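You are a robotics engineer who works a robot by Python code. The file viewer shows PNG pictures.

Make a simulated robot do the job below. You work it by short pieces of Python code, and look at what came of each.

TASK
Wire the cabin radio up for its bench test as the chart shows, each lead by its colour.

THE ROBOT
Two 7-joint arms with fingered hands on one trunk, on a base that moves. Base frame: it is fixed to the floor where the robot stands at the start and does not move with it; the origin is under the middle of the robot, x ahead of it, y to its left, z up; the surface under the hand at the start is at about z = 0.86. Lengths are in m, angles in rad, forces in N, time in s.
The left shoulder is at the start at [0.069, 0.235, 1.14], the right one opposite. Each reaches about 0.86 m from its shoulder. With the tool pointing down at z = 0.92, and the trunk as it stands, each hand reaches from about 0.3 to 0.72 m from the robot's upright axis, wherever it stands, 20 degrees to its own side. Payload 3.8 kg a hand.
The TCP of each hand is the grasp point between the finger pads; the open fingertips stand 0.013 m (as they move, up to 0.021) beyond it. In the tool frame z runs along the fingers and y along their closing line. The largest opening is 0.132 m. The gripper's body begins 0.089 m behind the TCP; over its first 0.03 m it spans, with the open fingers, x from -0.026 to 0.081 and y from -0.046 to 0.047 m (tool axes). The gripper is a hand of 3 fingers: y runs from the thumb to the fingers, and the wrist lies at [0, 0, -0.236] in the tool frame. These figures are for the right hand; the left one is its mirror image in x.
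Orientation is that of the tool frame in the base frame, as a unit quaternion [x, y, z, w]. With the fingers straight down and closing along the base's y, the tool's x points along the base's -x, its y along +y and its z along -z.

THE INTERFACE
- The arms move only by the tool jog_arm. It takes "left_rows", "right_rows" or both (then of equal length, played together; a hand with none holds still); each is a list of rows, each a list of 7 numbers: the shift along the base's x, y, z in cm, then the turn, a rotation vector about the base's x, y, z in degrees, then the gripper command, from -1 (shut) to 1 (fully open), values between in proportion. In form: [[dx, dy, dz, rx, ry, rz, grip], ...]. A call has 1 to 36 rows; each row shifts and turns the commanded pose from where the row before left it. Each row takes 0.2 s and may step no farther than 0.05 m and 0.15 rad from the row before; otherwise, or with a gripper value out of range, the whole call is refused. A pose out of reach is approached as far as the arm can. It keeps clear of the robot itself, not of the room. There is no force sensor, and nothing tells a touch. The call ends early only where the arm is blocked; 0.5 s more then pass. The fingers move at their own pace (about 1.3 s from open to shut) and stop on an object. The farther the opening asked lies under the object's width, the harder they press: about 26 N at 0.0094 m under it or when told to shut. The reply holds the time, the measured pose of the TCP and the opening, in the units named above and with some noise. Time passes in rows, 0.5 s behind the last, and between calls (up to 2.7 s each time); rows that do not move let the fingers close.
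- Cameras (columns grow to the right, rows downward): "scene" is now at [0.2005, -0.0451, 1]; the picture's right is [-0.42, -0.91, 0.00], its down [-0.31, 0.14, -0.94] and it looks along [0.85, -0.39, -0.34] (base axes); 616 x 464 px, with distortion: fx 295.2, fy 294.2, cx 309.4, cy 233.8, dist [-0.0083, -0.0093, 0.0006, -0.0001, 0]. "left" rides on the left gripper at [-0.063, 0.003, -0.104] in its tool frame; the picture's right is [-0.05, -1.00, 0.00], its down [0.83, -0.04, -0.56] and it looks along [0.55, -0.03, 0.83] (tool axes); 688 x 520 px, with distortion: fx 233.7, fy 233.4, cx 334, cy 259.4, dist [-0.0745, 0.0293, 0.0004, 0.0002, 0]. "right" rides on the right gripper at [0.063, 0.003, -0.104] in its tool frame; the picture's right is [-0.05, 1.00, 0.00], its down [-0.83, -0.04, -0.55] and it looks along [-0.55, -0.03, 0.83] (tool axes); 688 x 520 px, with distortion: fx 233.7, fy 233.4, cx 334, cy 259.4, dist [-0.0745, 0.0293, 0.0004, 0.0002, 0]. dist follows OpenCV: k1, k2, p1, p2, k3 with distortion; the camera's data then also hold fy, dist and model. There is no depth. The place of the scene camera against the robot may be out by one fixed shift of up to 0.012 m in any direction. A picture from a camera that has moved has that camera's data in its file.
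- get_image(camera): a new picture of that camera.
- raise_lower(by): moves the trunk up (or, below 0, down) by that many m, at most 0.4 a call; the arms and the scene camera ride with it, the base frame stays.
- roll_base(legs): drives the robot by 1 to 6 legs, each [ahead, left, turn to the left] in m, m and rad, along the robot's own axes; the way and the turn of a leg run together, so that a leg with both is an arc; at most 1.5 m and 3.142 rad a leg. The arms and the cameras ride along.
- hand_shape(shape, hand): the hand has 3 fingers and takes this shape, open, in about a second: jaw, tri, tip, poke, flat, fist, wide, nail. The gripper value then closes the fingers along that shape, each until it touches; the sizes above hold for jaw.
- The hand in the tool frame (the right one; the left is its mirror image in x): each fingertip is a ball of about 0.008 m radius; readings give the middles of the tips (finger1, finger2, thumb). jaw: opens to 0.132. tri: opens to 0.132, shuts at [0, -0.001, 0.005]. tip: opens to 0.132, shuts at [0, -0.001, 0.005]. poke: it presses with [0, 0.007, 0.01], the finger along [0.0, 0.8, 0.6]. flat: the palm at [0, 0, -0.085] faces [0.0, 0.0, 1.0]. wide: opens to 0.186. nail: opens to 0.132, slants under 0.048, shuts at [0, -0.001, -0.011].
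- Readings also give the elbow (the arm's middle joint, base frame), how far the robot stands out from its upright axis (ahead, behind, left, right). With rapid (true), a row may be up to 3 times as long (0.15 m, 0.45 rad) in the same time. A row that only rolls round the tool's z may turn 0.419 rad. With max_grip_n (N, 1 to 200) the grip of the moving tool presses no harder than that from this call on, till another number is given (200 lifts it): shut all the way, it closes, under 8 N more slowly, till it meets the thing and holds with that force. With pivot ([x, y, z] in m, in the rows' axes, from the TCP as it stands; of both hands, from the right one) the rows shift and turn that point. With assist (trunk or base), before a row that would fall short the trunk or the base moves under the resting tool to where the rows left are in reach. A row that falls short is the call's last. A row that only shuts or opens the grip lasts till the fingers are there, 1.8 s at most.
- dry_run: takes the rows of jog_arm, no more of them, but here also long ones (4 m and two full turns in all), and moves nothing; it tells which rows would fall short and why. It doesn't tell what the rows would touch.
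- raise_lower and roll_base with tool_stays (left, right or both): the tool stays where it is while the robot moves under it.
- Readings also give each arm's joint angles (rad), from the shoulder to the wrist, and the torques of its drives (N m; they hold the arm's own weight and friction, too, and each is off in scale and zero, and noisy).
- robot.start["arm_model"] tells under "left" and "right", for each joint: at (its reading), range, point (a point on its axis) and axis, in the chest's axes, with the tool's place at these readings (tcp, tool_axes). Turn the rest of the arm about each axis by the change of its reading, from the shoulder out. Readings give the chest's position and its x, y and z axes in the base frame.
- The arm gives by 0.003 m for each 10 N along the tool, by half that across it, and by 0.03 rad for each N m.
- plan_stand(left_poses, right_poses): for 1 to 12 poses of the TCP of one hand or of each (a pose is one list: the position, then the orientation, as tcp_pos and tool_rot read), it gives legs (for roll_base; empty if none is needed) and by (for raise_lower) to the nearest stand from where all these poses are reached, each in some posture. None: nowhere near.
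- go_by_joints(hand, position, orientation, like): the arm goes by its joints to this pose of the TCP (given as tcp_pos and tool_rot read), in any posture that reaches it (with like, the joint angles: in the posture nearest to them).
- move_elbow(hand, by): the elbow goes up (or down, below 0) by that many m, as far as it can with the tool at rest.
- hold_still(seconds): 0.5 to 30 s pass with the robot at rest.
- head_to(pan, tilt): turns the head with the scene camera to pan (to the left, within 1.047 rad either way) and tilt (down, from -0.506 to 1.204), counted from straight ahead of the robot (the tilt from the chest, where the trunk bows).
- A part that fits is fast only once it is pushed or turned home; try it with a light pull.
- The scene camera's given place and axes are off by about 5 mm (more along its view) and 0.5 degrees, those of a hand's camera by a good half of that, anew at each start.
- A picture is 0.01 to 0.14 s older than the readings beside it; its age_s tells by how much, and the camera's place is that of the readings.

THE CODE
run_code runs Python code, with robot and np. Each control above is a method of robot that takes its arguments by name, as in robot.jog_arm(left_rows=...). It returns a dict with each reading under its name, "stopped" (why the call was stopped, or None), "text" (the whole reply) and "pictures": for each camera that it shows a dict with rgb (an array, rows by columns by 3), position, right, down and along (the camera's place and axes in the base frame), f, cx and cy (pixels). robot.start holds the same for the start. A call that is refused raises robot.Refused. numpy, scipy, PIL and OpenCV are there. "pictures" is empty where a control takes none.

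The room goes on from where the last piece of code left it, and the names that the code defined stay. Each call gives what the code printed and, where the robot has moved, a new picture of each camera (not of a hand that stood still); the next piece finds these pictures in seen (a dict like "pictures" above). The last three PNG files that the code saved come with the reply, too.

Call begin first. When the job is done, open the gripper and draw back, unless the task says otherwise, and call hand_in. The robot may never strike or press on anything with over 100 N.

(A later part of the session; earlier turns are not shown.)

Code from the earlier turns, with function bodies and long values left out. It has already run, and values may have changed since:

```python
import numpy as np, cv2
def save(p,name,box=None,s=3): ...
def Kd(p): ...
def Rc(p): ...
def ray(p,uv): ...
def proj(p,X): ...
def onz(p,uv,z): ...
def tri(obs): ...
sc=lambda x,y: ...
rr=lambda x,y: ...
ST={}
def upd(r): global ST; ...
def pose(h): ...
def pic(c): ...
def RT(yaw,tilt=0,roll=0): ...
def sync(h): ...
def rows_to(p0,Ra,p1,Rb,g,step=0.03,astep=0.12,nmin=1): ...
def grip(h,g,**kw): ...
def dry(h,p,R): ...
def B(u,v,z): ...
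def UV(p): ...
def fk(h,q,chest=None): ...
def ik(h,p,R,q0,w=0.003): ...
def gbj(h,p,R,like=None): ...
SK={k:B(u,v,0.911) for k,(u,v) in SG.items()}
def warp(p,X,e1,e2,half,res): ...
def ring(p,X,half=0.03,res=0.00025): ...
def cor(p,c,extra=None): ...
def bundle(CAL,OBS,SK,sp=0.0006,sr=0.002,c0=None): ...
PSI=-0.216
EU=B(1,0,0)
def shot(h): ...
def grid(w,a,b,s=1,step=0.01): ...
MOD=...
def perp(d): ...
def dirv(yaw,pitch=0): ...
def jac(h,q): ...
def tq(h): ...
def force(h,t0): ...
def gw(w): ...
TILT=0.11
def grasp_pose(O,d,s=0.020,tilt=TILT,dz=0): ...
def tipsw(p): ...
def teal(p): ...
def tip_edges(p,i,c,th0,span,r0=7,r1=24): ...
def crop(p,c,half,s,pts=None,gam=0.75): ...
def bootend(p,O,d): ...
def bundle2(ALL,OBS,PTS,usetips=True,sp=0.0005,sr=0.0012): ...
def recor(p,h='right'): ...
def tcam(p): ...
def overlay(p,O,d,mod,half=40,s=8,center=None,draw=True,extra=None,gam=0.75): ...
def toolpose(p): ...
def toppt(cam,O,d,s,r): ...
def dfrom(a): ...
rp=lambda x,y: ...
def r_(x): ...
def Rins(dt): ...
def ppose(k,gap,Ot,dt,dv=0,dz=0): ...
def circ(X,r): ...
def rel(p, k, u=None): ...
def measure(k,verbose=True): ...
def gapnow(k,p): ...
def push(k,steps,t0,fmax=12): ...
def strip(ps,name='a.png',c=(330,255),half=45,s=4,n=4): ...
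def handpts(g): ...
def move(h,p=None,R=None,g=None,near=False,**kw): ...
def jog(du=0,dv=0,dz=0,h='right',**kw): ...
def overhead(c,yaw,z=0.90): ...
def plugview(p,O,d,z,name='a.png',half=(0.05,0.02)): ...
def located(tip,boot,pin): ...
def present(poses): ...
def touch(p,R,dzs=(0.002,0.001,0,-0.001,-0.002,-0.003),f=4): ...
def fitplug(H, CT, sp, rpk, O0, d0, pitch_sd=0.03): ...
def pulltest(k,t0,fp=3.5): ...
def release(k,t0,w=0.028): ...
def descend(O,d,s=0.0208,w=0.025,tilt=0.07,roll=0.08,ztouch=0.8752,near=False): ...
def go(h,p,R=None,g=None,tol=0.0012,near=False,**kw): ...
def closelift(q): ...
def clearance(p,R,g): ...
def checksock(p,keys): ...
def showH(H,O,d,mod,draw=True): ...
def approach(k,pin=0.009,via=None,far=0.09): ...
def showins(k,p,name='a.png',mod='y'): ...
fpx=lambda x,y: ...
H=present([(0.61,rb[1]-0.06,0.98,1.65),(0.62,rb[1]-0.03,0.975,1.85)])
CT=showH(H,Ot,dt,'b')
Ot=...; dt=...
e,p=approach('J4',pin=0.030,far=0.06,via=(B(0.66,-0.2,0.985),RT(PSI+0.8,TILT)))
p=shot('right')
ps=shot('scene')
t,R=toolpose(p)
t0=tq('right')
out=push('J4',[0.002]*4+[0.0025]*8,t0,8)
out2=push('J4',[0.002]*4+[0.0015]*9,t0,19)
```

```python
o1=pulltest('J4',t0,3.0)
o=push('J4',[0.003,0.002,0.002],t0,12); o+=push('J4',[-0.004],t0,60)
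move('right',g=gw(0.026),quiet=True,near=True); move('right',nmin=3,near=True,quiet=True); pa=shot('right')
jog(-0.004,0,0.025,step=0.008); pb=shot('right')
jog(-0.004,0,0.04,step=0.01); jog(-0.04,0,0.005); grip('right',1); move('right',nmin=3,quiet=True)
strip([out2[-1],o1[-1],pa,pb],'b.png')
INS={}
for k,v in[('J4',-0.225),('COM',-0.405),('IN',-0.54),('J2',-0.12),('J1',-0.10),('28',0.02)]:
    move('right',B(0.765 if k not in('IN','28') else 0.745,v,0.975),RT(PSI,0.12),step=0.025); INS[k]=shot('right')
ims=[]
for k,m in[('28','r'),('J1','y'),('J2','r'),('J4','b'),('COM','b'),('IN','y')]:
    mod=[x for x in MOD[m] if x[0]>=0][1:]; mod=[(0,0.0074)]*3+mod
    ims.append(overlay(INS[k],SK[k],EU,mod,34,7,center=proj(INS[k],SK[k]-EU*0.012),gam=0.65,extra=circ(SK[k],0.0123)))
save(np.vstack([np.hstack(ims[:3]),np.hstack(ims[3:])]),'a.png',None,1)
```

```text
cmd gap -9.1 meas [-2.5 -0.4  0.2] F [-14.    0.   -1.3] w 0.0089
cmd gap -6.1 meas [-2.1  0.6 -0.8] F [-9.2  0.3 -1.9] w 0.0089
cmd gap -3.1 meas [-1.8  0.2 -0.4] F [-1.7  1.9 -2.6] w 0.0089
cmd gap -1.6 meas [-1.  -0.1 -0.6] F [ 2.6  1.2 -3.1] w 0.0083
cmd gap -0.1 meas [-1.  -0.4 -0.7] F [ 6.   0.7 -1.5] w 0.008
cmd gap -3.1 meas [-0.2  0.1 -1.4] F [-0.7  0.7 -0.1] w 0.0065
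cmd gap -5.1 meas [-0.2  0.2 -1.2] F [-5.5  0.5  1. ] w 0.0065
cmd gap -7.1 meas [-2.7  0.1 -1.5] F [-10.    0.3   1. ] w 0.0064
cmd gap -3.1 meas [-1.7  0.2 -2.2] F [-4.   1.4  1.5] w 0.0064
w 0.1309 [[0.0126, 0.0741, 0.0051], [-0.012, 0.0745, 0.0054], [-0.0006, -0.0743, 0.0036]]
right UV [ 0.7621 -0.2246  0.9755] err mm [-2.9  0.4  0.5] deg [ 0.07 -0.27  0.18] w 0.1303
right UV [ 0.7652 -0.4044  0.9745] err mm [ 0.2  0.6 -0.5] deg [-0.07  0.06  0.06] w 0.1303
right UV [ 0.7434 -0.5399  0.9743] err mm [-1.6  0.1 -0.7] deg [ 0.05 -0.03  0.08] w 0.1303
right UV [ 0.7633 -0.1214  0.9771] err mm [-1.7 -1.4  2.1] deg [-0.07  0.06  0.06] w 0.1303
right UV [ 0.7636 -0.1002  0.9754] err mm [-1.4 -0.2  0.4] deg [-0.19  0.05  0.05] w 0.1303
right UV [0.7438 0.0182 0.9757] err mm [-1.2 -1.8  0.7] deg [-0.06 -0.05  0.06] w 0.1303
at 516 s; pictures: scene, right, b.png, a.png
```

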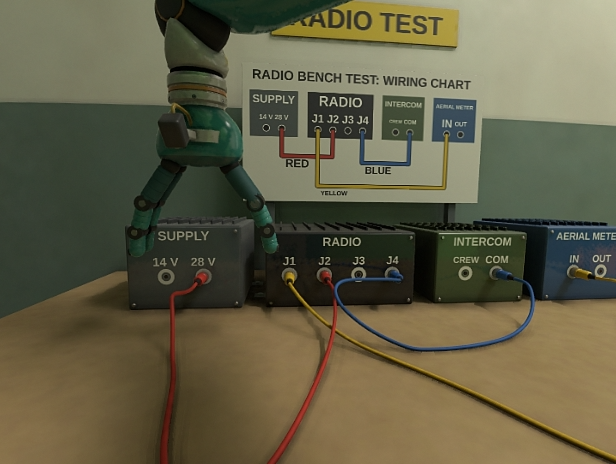

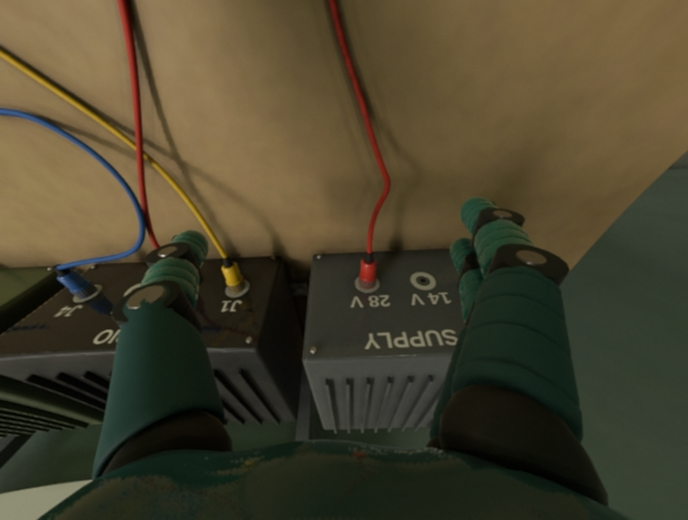

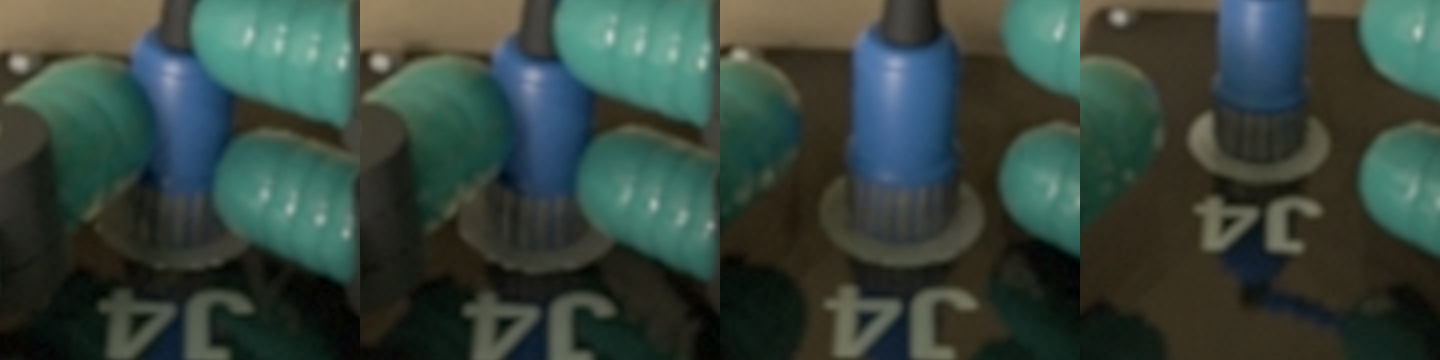

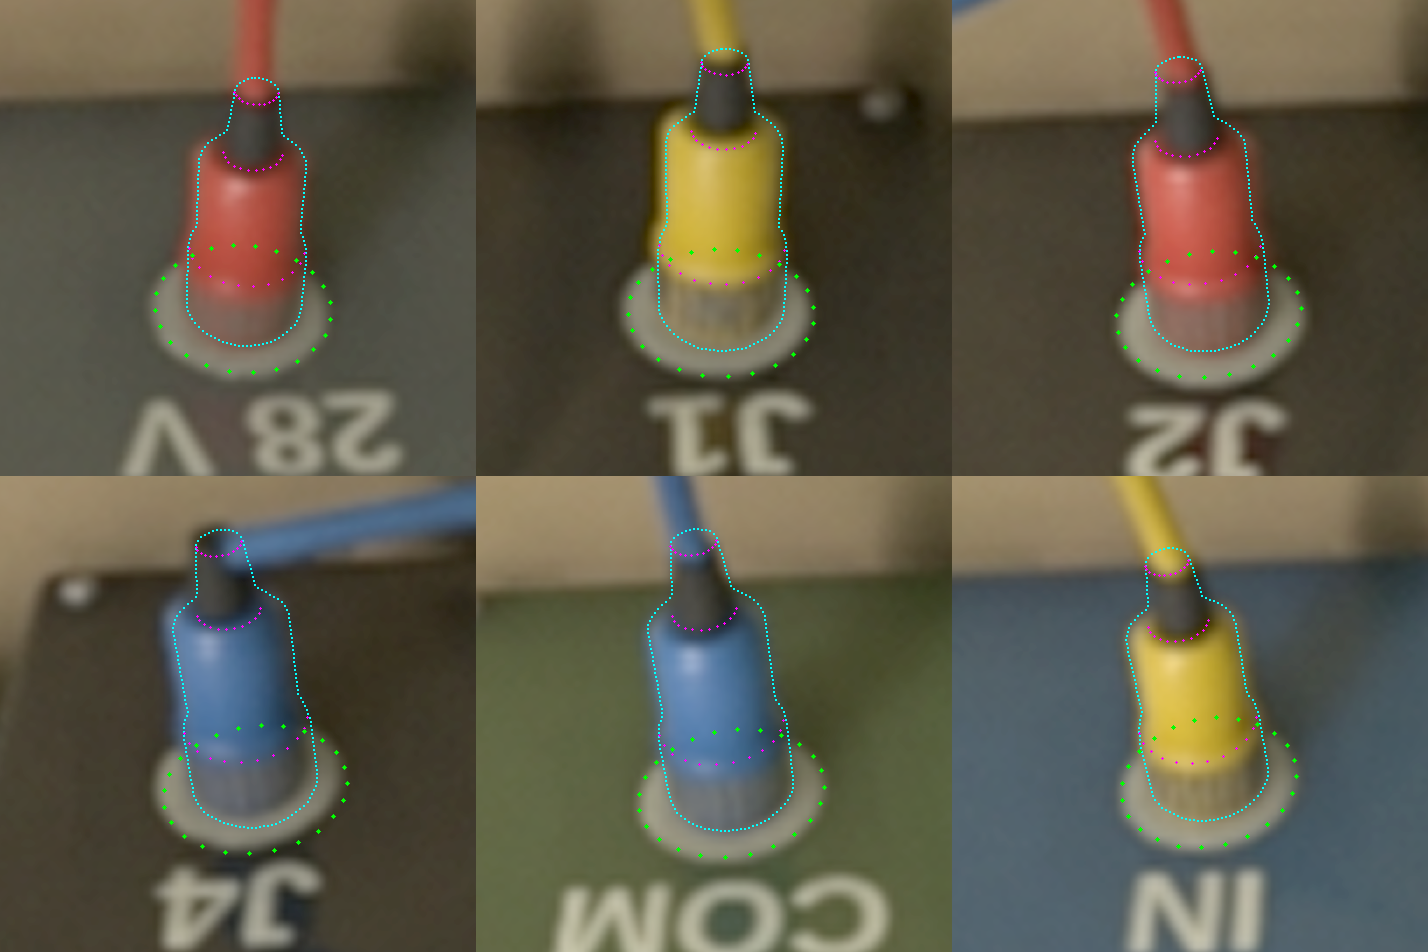

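```python
Ot=np.array([-0.0228,-0.0012,0.0072]); dt=dfrom([-0.07,0.09])
p_,R_=ppose('J1',0.001,Ot,dt)
move('right',p_+B(-0.05,0,0.065),R_); grip('right',gw(0.025)); move('right',nmin=5,quiet=True)
go('right',p_+B(-0.02,0,0.05),R_,near=True)
move('right',p_+B(-0.003,0,0.028),R_,near=True,step=0.008); t0=tq('right')
move('right',p_+B(-0.0005,0,0.0),R_,near=True,step=0.005); print(force('right',t0))
p=shot('right'); print(np.round(gapnow('J1',p)*1000,1))
save(overlay(tcam(p),Ot,dt,MOD['y'],55,8,center=(330,250)),'a.png',None,1)
```

```text
right UV [ 0.7625 -0.0839  0.984 ] err mm [-3.6 -2.5  0.2] deg [ 0.15 -0.01  0.01] w 0.1303
w 0.0254 [[0.0123, 0.0193, 0.0059], [-0.0117, 0.0198, 0.0054], [-0.0003, -0.0212, 0.0032]]
right UV [ 0.7952 -0.0824  0.9694] err mm [-0.9 -0.9  0.6] deg [ 0.15 -0.01  0.01] w 0.0249
right UV [ 0.8125 -0.0819  0.9463] err mm [-0.6 -0.4 -0.5] deg [ 0.04 -0.03  0.01] w 0.0249
right UV [ 0.8149 -0.0818  0.9199] err mm [-0.8 -0.3  1.1] deg [ 0.15 -0.01  0.01] w 0.0249
[-0.4831  0.1575  1.0506]
[ 2.7  0.5 -0.8]
at 526 s; pictures: scene, right, a.png
```

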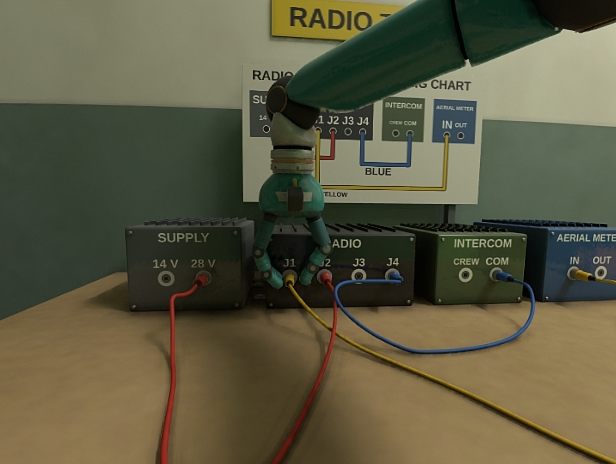

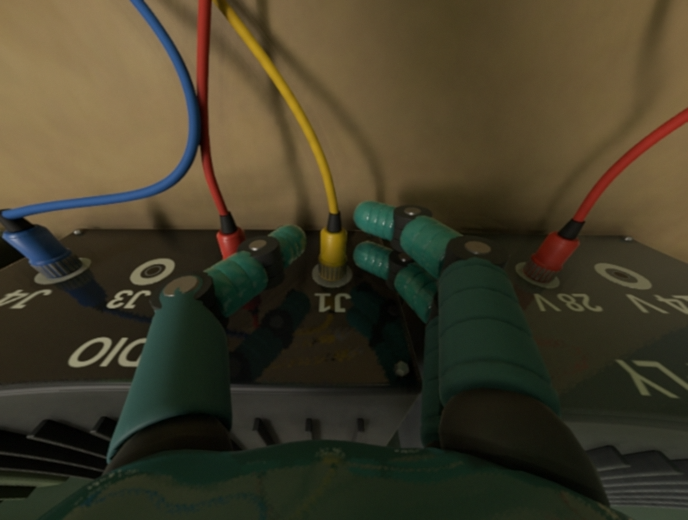

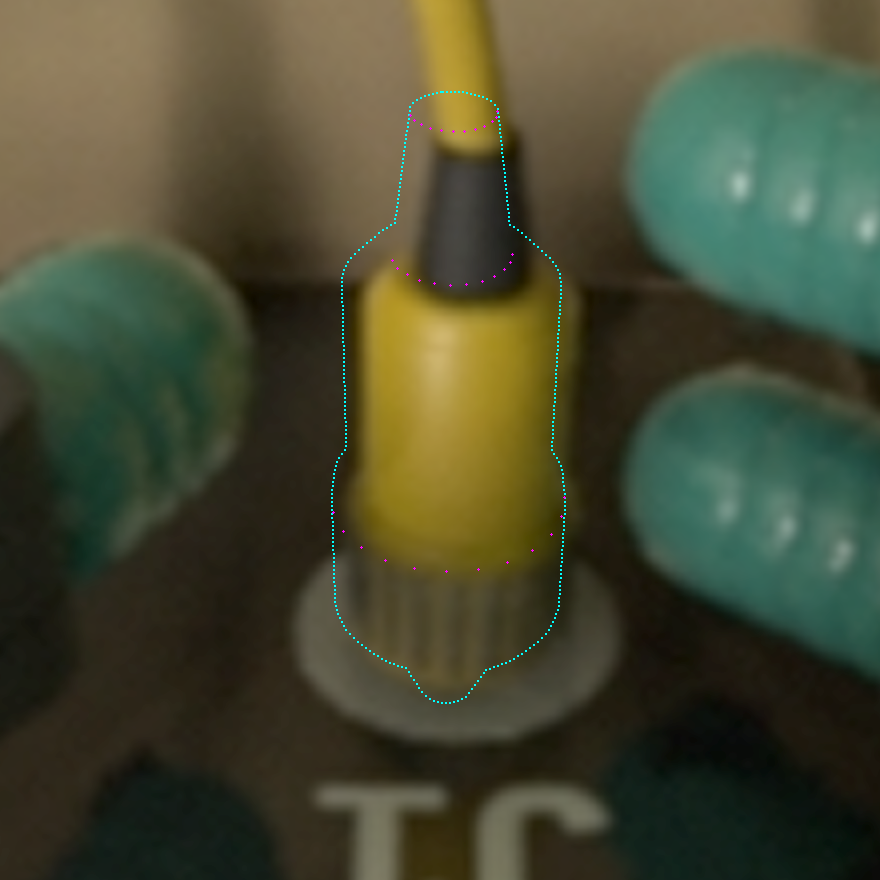

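```python
jog(0.002,0.001,-0.0005); b0=shot('right'); t0=tq('right')
grip('right',-1,near=True); b1=shot('right'); print(force('right',t0))
out=push('J1',[0.002]*9,t0,17)
for i in range(6):
    if force('right',t0)[0]>-4: break
    push('J1',[-0.002],t0,60)
move('right',g=gw(0.024),quiet=True,near=True); move('right',nmin=3,near=True,quiet=True); pa=shot('right')
jog(-0.004,0,0.025,step=0.008); jog(-0.004,0,0.035,step=0.01); jog(-0.04,0,0.005); grip('right',1); move('right',nmin=3,quiet=True)
strip([b0,b1,out[-1],pa],'b.png')
move('right',B(0.765,-0.10,0.975),RT(PSI,0.12),step=0.025); j1=shot('right')
mod=[(0,0.0074)]*3+[x for x in MOD['y'] if x[0]>=0][1:]; modr=[(0,0.0074)]*3+[x for x in MOD['r'] if x[0]>=0][1:]
save(np.hstack([overlay(x,SK[k],EU,m,34,7,center=proj(x,SK[k]-EU*0.012),gam=0.65,extra=circ(SK[k],0.0123)) for x,k,m in((INS['J1'],'J1',mod),(j1,'J1',mod),(j1,'J2',modr))]),'a.png',None,1)
```

```text
w 0.0086 [[0.0116, 0.0089, 0.0045], [-0.0121, 0.0118, 0.005], [-0.0005, -0.0124, 0.0038]]
[-0.5641 -0.1045  1.0986]
cmd gap -2.5 meas [-0.3 -0.1 -0.4] F [-2.2  0.4  1.2] w 0.0073
cmd gap -4.5 meas [-1.4 -0.8 -0.4] F [-6.4 -0.4  2.4] w 0.0073
cmd gap -6.5 meas [-1.5 -0.5  0.2] F [-9.6 -1.   3. ] w 0.0072
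cmd gap -8.5 meas [-2.6 -1.1  0.6] F [-13.4  -1.3   3.3] w 0.0078
cmd gap -10.5 meas [-2.8 -1.3 -0.5] F [-15.6  -1.    4. ] w 0.0078
cmd gap -12.5 meas [-3.4 -1.6 -1.2] F [-18.3  -1.7   4. ] w 0.0079
cmd gap -10.5 meas [-2.9 -1.2 -1.1] F [-15.6  -1.9   3.8] w 0.0079
cmd gap -8.5 meas [-2.8 -1.2 -1.1] F [-13.3  -1.5   3.1] w 0.0079
cmd gap -6.5 meas [-3.2 -1.5 -1.4] F [-8.  -1.4  3.1] w 0.008
cmd gap -4.5 meas [-2.6 -2.1 -1.3] F [-4.3 -1.4  4. ] w 0.0075
cmd gap -2.5 meas [-2.4 -1.3 -1.6] F [0.9 0.4 3.3] w 0.0079
w 0.1314 [[0.0121, 0.0743, 0.0057], [-0.0117, 0.0742, 0.0047], [0.0003, -0.0763, 0.0046]]
right UV [ 0.764  -0.1012  0.9742] err mm [-1.  -1.2 -0.8] deg [-0.18 -0.07  0.17] w 0.1314
at 543 s; pictures: scene, right, b.png, a.png
```

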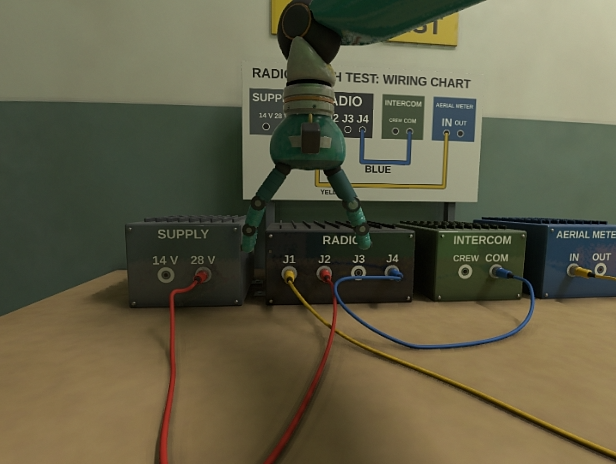

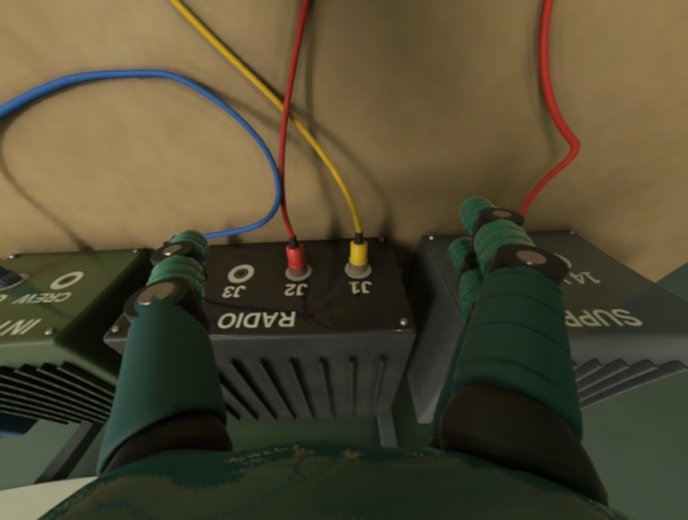

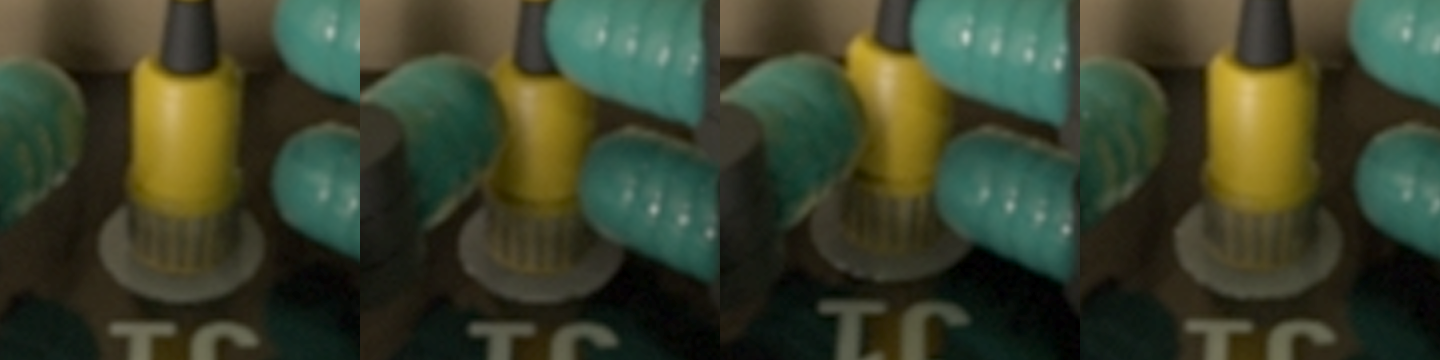

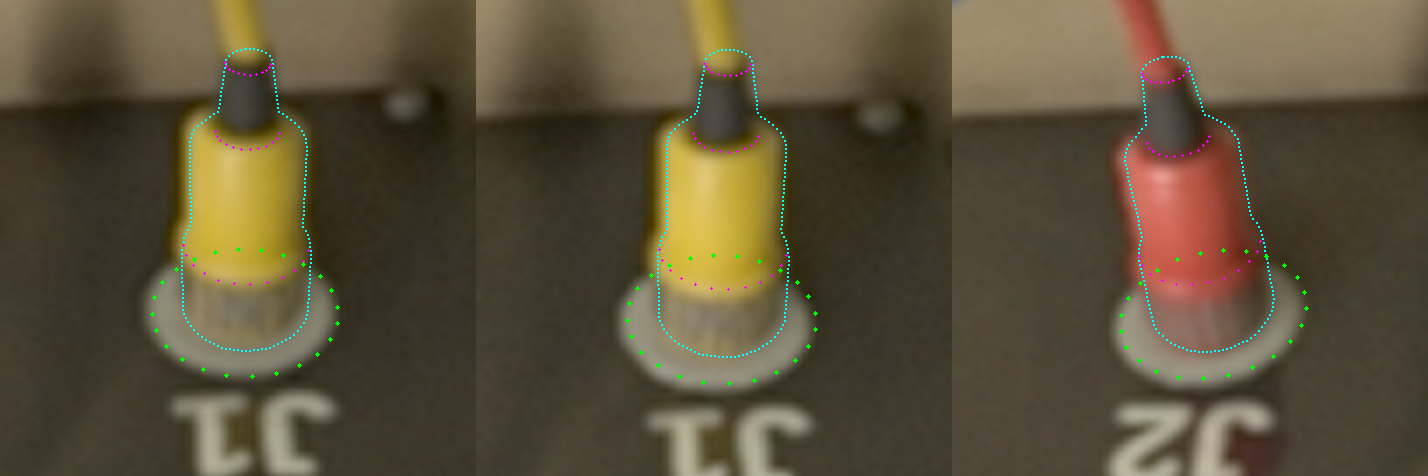

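```python
move('right',B(0.77,-0.20,1.035),RT(PSI+0.3,0.05),g=gw(0.06)); move('right',nmin=3,quiet=True)
move('right',B(0.76,-0.20,1.035),RT(PSI+1.25,0.0))
sv=shot('right'); ps=shot('scene')
def mm(m): return [(0,0.0074)]*3+[x for x in MOD[m] if x[0]>=0][1:]
KM=[('28','r'),('J1','y'),('J2','r'),('J4','b'),('COM','b'),('IN','y')]
ims=[overlay(ps,SK[k],EU,mm(m),20,12,center=proj(ps,SK[k]-EU*0.015),gam=0.7,extra=circ(SK[k],0.0123)) for k,m in KM]
save(np.vstack([np.hstack(ims[:3]),np.hstack(ims[3:])]),'a.png',None,1)
ims=[overlay(sv,SK[k],EU,mm(m),32,7,center=proj(sv,SK[k]-EU*0.015),gam=0.7,extra=circ(SK[k],0.0123)) for k,m in KM[1:4]]
save(np.hstack(ims),'b.png',None,1)
```

```text
right UV [ 0.7701 -0.2005  1.0341] err mm [ 0.1 -0.5 -0.9] deg [-0.03 -0.37 -0.  ] w 0.0733
right UV [ 0.7596 -0.2015  1.0345] err mm [-0.4 -1.5 -0.5] deg [-0.09 -0.24  0.25] w 0.0592
at 547 s; pictures: scene, right, a.png, b.png
```

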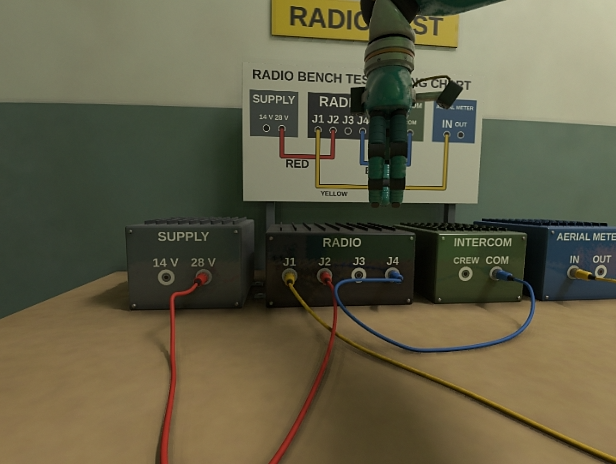

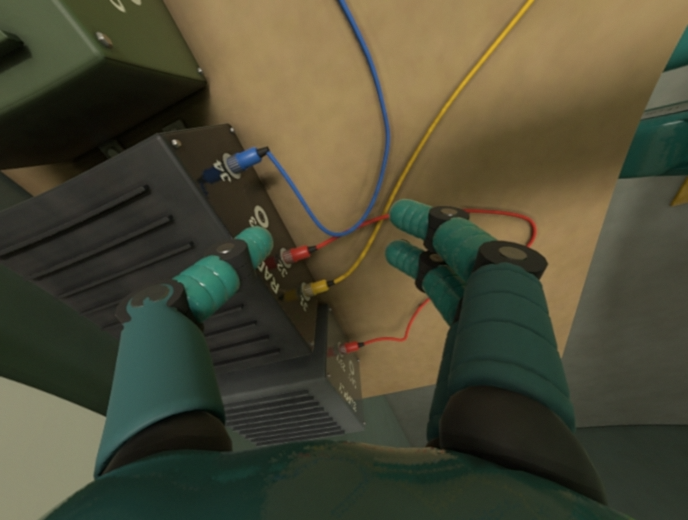

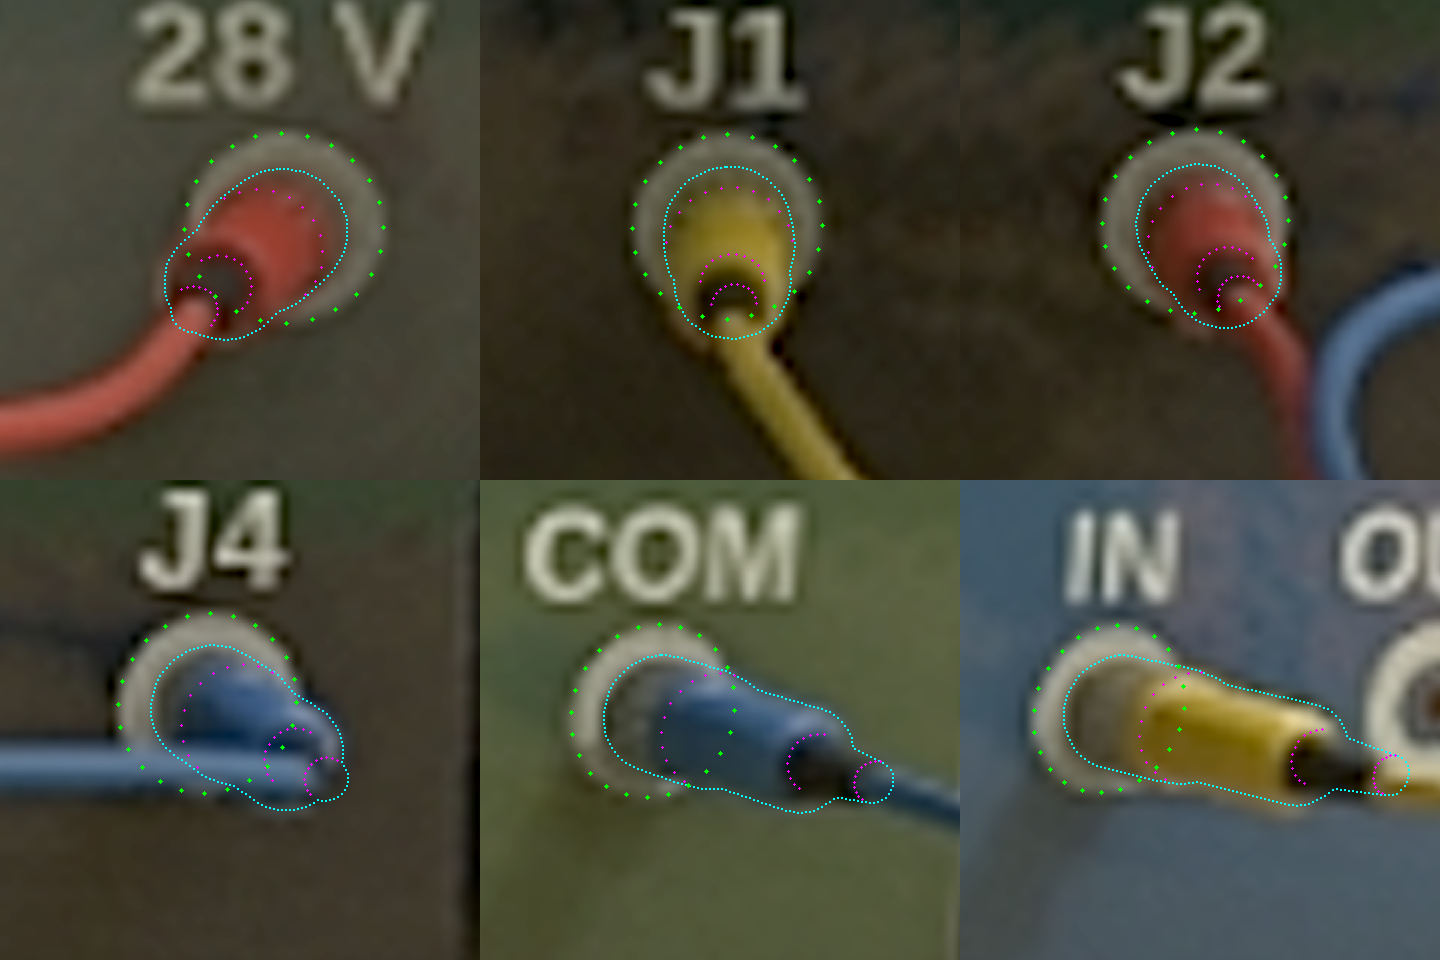

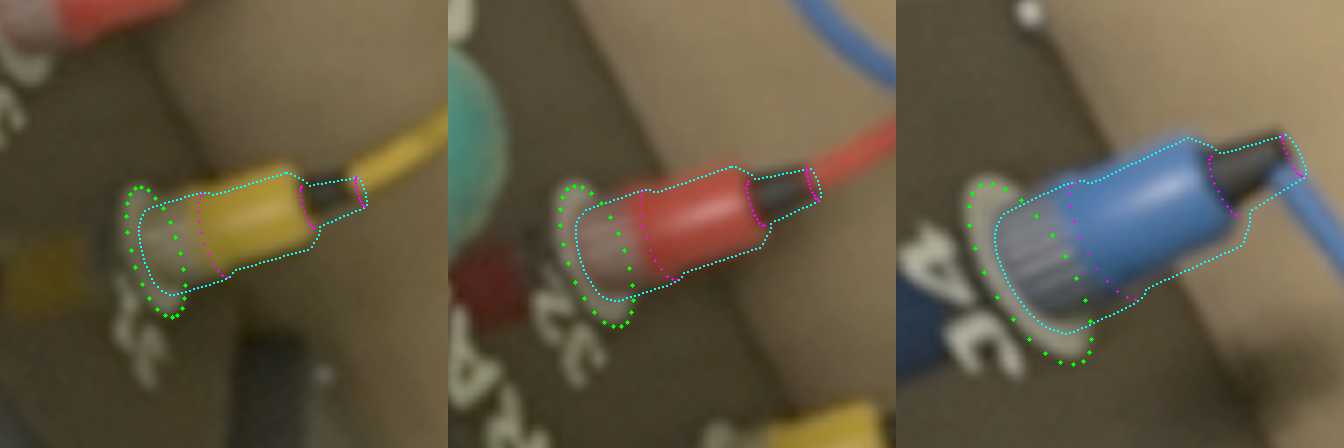

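```python
Ot=np.array([-0.0218,-0.0012,0.0052]); dt=dfrom([-0.07,0.09])
p_,R_=ppose('J1',0.0,Ot,dt,dz=-0.001,dv=0.0005)
move('right',B(0.75,-0.13,1.02),RT(PSI+0.3,0.09))
move('right',p_+B(-0.05,0,0.065),R_); grip('right',gw(0.025)); move('right',nmin=5,quiet=True)
go('right',p_+B(-0.02,0,0.05),R_,near=True)
move('right',p_+B(-0.004,0,0.028),R_,near=True,step=0.008); t0=tq('right')
move('right',p_+B(-0.0008,0,0.0),R_,near=True,step=0.005); print(force('right',t0))
p=shot('right'); print(np.round(gapnow('J1',p)*1000,1)); ps=shot('scene')
save(np.hstack([overlay(tcam(p),Ot,dt,MOD['y'],55,7,center=(330,250)),crop(ps,proj(ps,SK['J1']-EU*0.02),35,11)]),'a.png',None,1)
```

```text
right UV [ 0.75   -0.1298  1.0214] err mm [0.  0.2 1.4] deg [-0.06 -0.14 -0.23] w 0.0592
right UV [ 0.7676 -0.081   0.9806] err mm [-0.7 -0.1 -0.3] deg [-0.08  0.07 -0.23] w 0.0592
w 0.0242 [[0.0119, 0.0203, 0.005], [-0.0128, 0.0203, 0.0056], [0.0001, -0.0199, 0.0037]]
right UV [ 0.7972 -0.0807  0.9645] err mm [-1.1  0.2 -1.4] deg [-0.1   0.19 -0.11] w 0.0242
right UV [ 0.8138 -0.0814  0.9428] err mm [-0.5 -0.5 -1.1] deg [-0.1   0.19 -0.11] w 0.0242
right UV [ 0.817  -0.0817  0.9145] err mm [-0.5 -0.8 -1.4] deg [-0.1   0.19 -0.11] w 0.0242
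[ 0.1431 -0.0727 -0.0254]
[1.  0.  3.3]
at 557 s; pictures: scene, right, a.png
```

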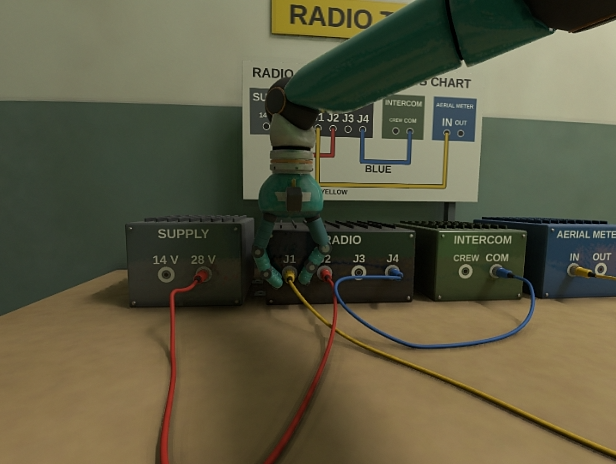

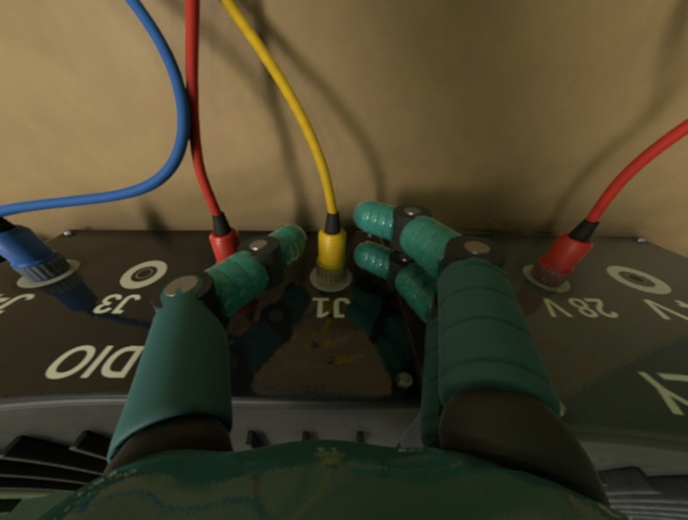

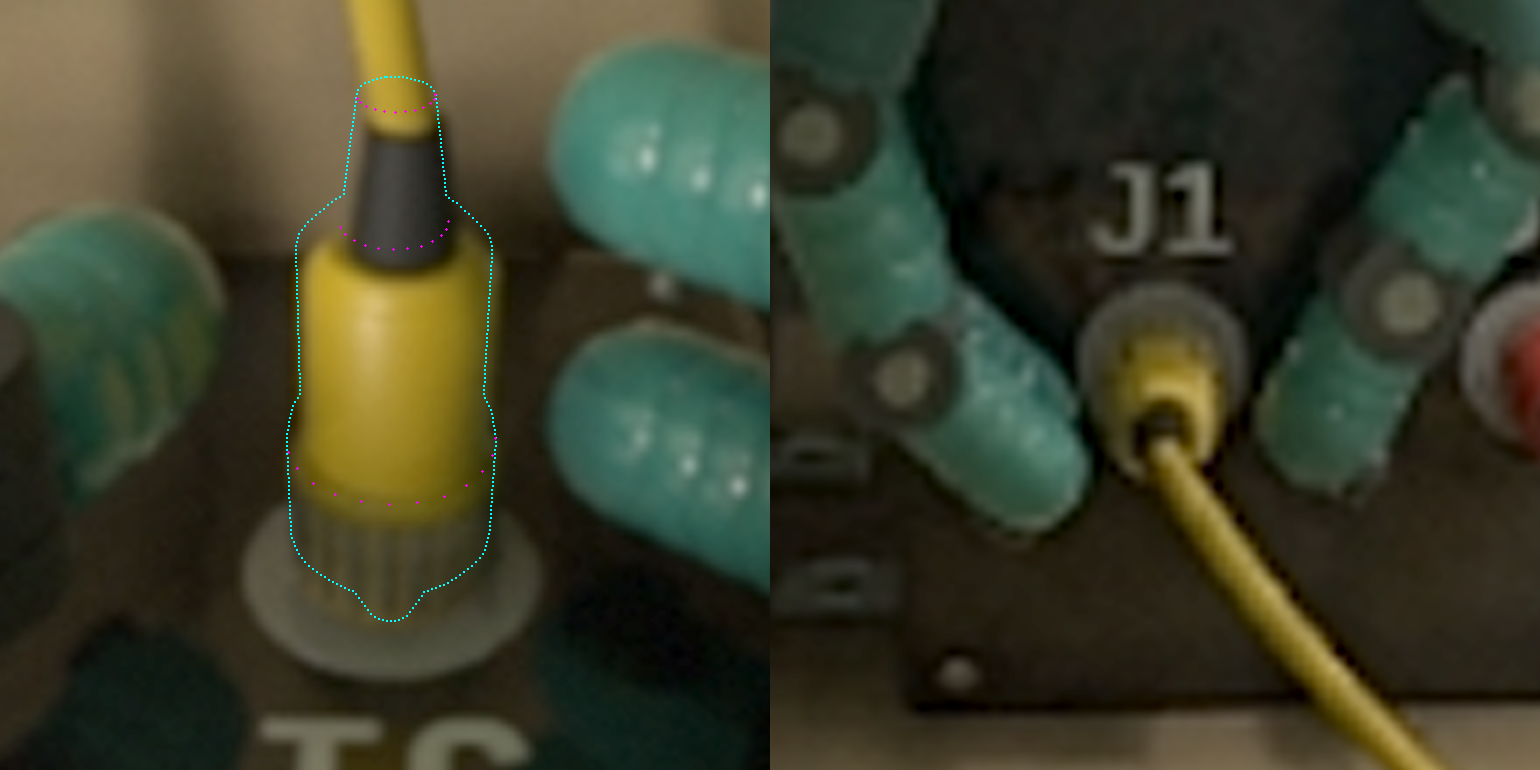

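```python
jog(0.0008,0.0004,0.001); b0=shot('right'); t0=tq('right')
grip('right',-1,near=True); print(force('right',t0))
jog(0.002,0,0.0015); b1=shot('right'); print(force('right',t0))
out=push('J1',[0.002]*8,t0,16)
for i in range(6):
    if force('right',t0)[0]>-6: break
    push('J1',[-0.002],t0,60)
move('right',g=gw(0.024),quiet=True,near=True); move('right',nmin=3,near=True,quiet=True); pa=shot('right')
jog(-0.004,0,0.025,step=0.008); jog(-0.004,0,0.035,step=0.01); jog(-0.04,0,0.005); grip('right',1); move('right',nmin=3,quiet=True)
strip([b0,b1,out[-1],pa],'b.png')
move('right',B(0.765,-0.10,0.975),RT(PSI,0.12),step=0.025); j2=shot('right'); ps=shot('scene')
save(np.hstack([overlay(x,SK[k],EU,mm(m),34,7,center=proj(x,SK[k]-EU*0.012),gam=0.65,extra=circ(SK[k],0.0123)) for x,k,m in((j2,'J1','y'),(j2,'J2','r'))]+[overlay(ps,SK['J1'],EU,mm('y'),17,14,center=proj(ps,SK['J1']-EU*0.015),gam=0.7,extra=circ(SK['J1'],0.0123))]),'a.png',None,1)
```

```text
w 0.0096 [[0.0118, 0.0101, 0.0049], [-0.0119, 0.0132, 0.0047], [-0.0003, -0.0131, 0.0047]]
[-0.8707 -0.3908  0.7202]
[-3.01   -1.6805 -1.342 ]
cmd gap -4.0 meas [-1.1  0.2  1. ] F [-9.4 -1.8 -0.5] w 0.0091
cmd gap -6.0 meas [-1.3 -0.8  0.7] F [-12.1  -3.1  -0.1] w 0.0091
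cmd gap -8.0 meas [-2.1 -0.7  1.2] F [-16.3  -3.8   0.5] w 0.0091
cmd gap -6.0 meas [-1.2 -0.7  0.8] F [-12.5  -3.2   0.8] w 0.0091
cmd gap -4.0 meas [-0.8 -0.5  0.7] F [-8.8 -1.7  0.2] w 0.0091
cmd gap -2.0 meas [-1.1 -0.6  0.2] F [-4.2 -2.   0.8] w 0.0091
w 0.1312 [[0.0115, 0.0741, 0.0046], [-0.0126, 0.0746, 0.005], [-0.0001, -0.075, 0.0038]]
right UV [ 0.7669 -0.1005  0.9719] err mm [ 1.9 -0.5 -3.1] deg [ 0.18 -0.03 -0.15] w 0.1312
at 570 s; pictures: scene, right, b.png, a.png
```

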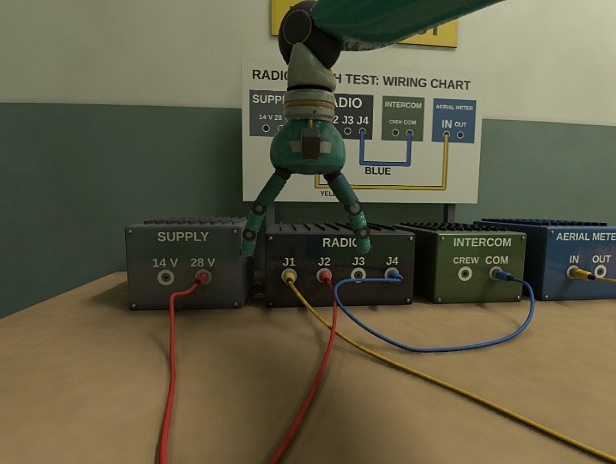

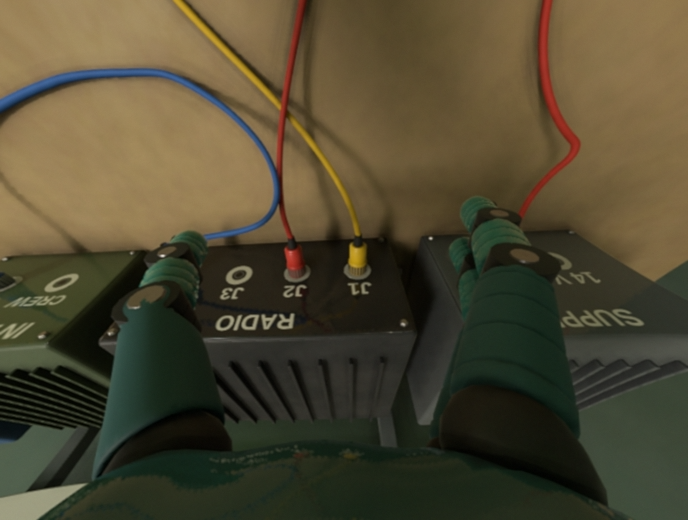

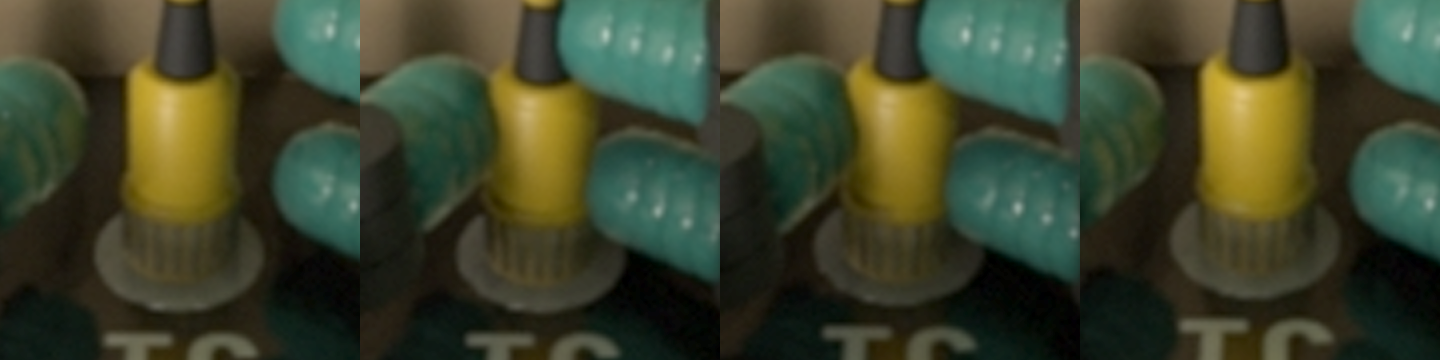

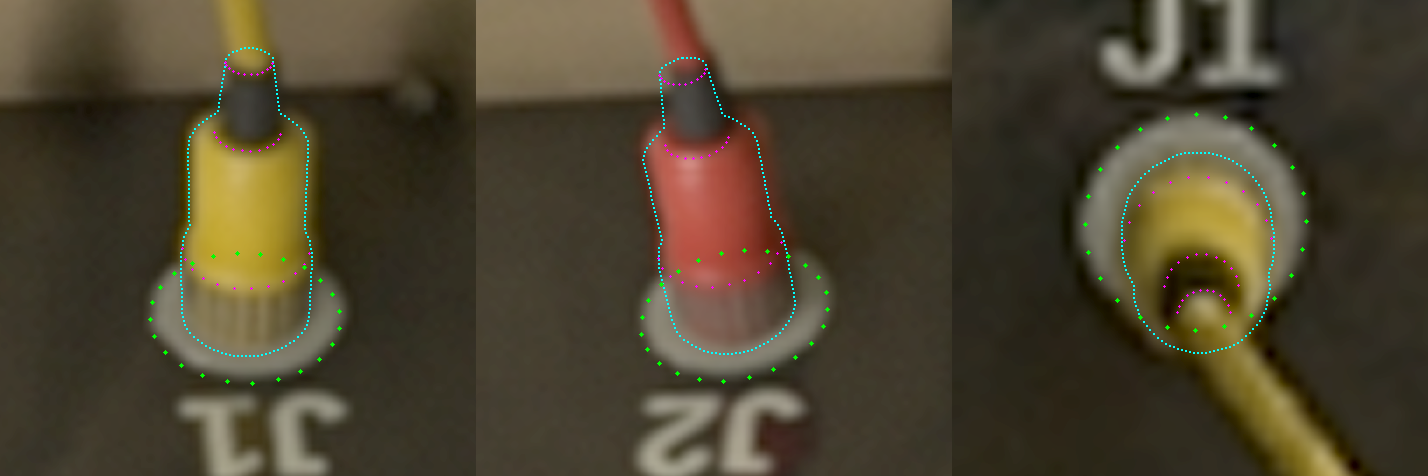

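```python
move('right',B(0.68,-0.22,1.06),RT(PSI,0.05))
move('right',B(0.56,-0.30,1.17),RT(PSI,0.0))
upd(robot.head_to(pan=-0.3,tilt=0.12))
upd(robot.hold_still(seconds=6))
ps=shot('scene'); pr=shot('right')
save(ps,'a.png',(20,70,580,400),2.5)
save(pr,'b.png',(130,60,620,400),2.5)
print(ST['right_width'],ST['left_width'])
```

```text
right UV [ 0.6799 -0.2201  1.0581] err mm [-0.1 -0.1 -1.9] deg [ 0.21 -0.11 -0.02] w 0.1312
right UV [ 0.5609 -0.3008  1.1694] err mm [ 0.9 -0.8 -0.6] deg [ 0.14 -0.22  0.09] w 0.1312
0.1312 0.1318
at 581 s; pictures: scene, right, a.png, b.png
```

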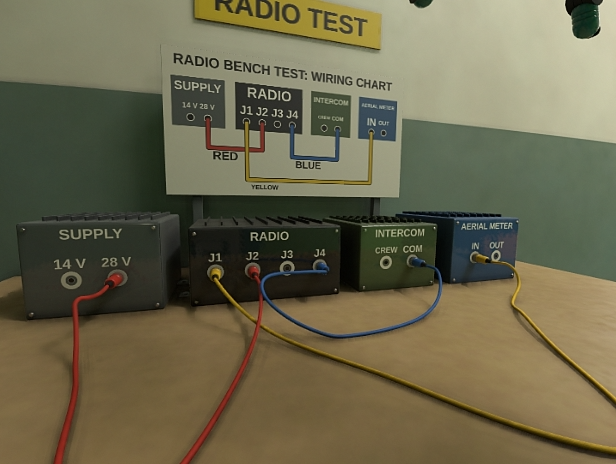

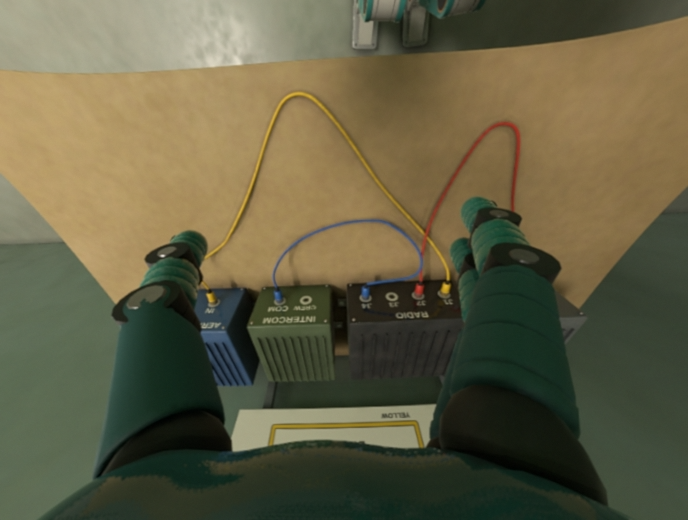

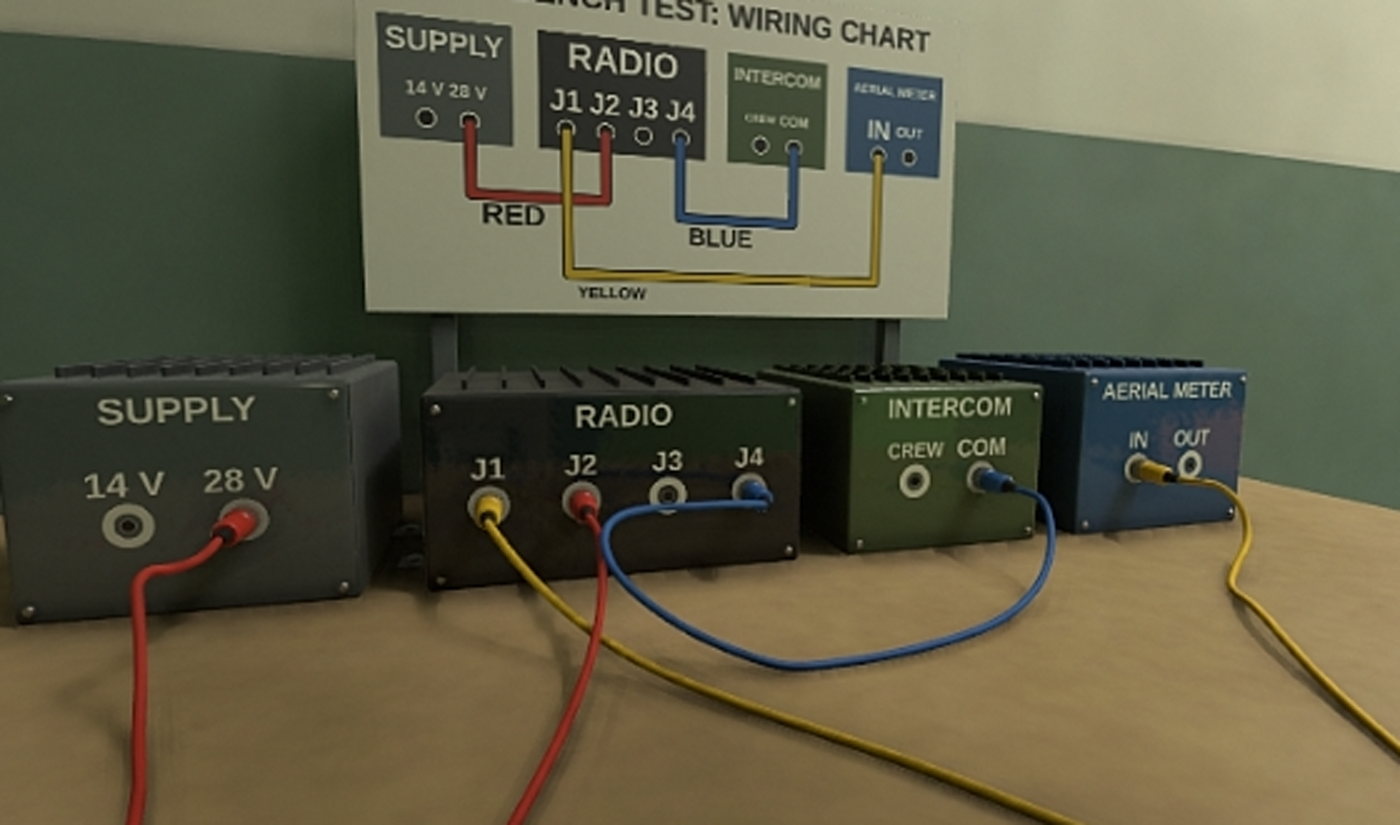

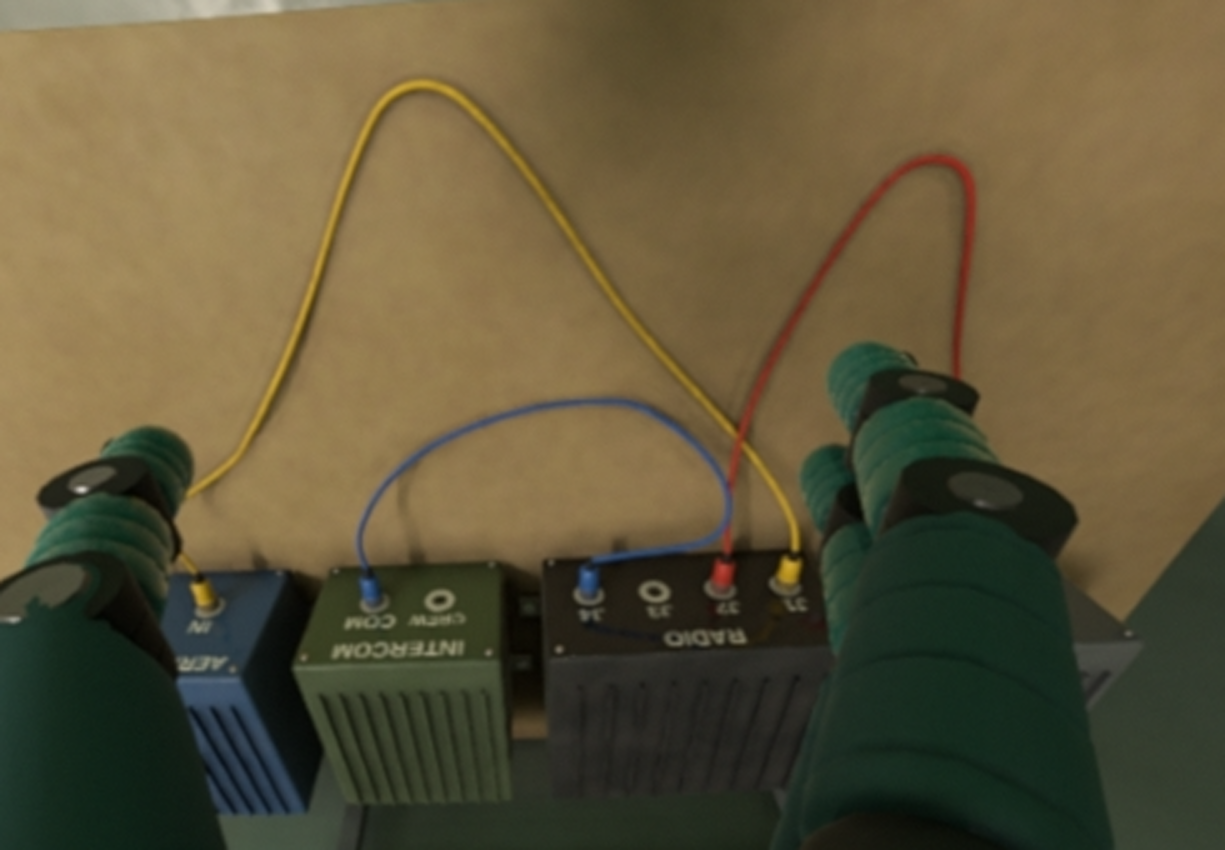

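Request:
hand_in()

```text
Handed in.
```

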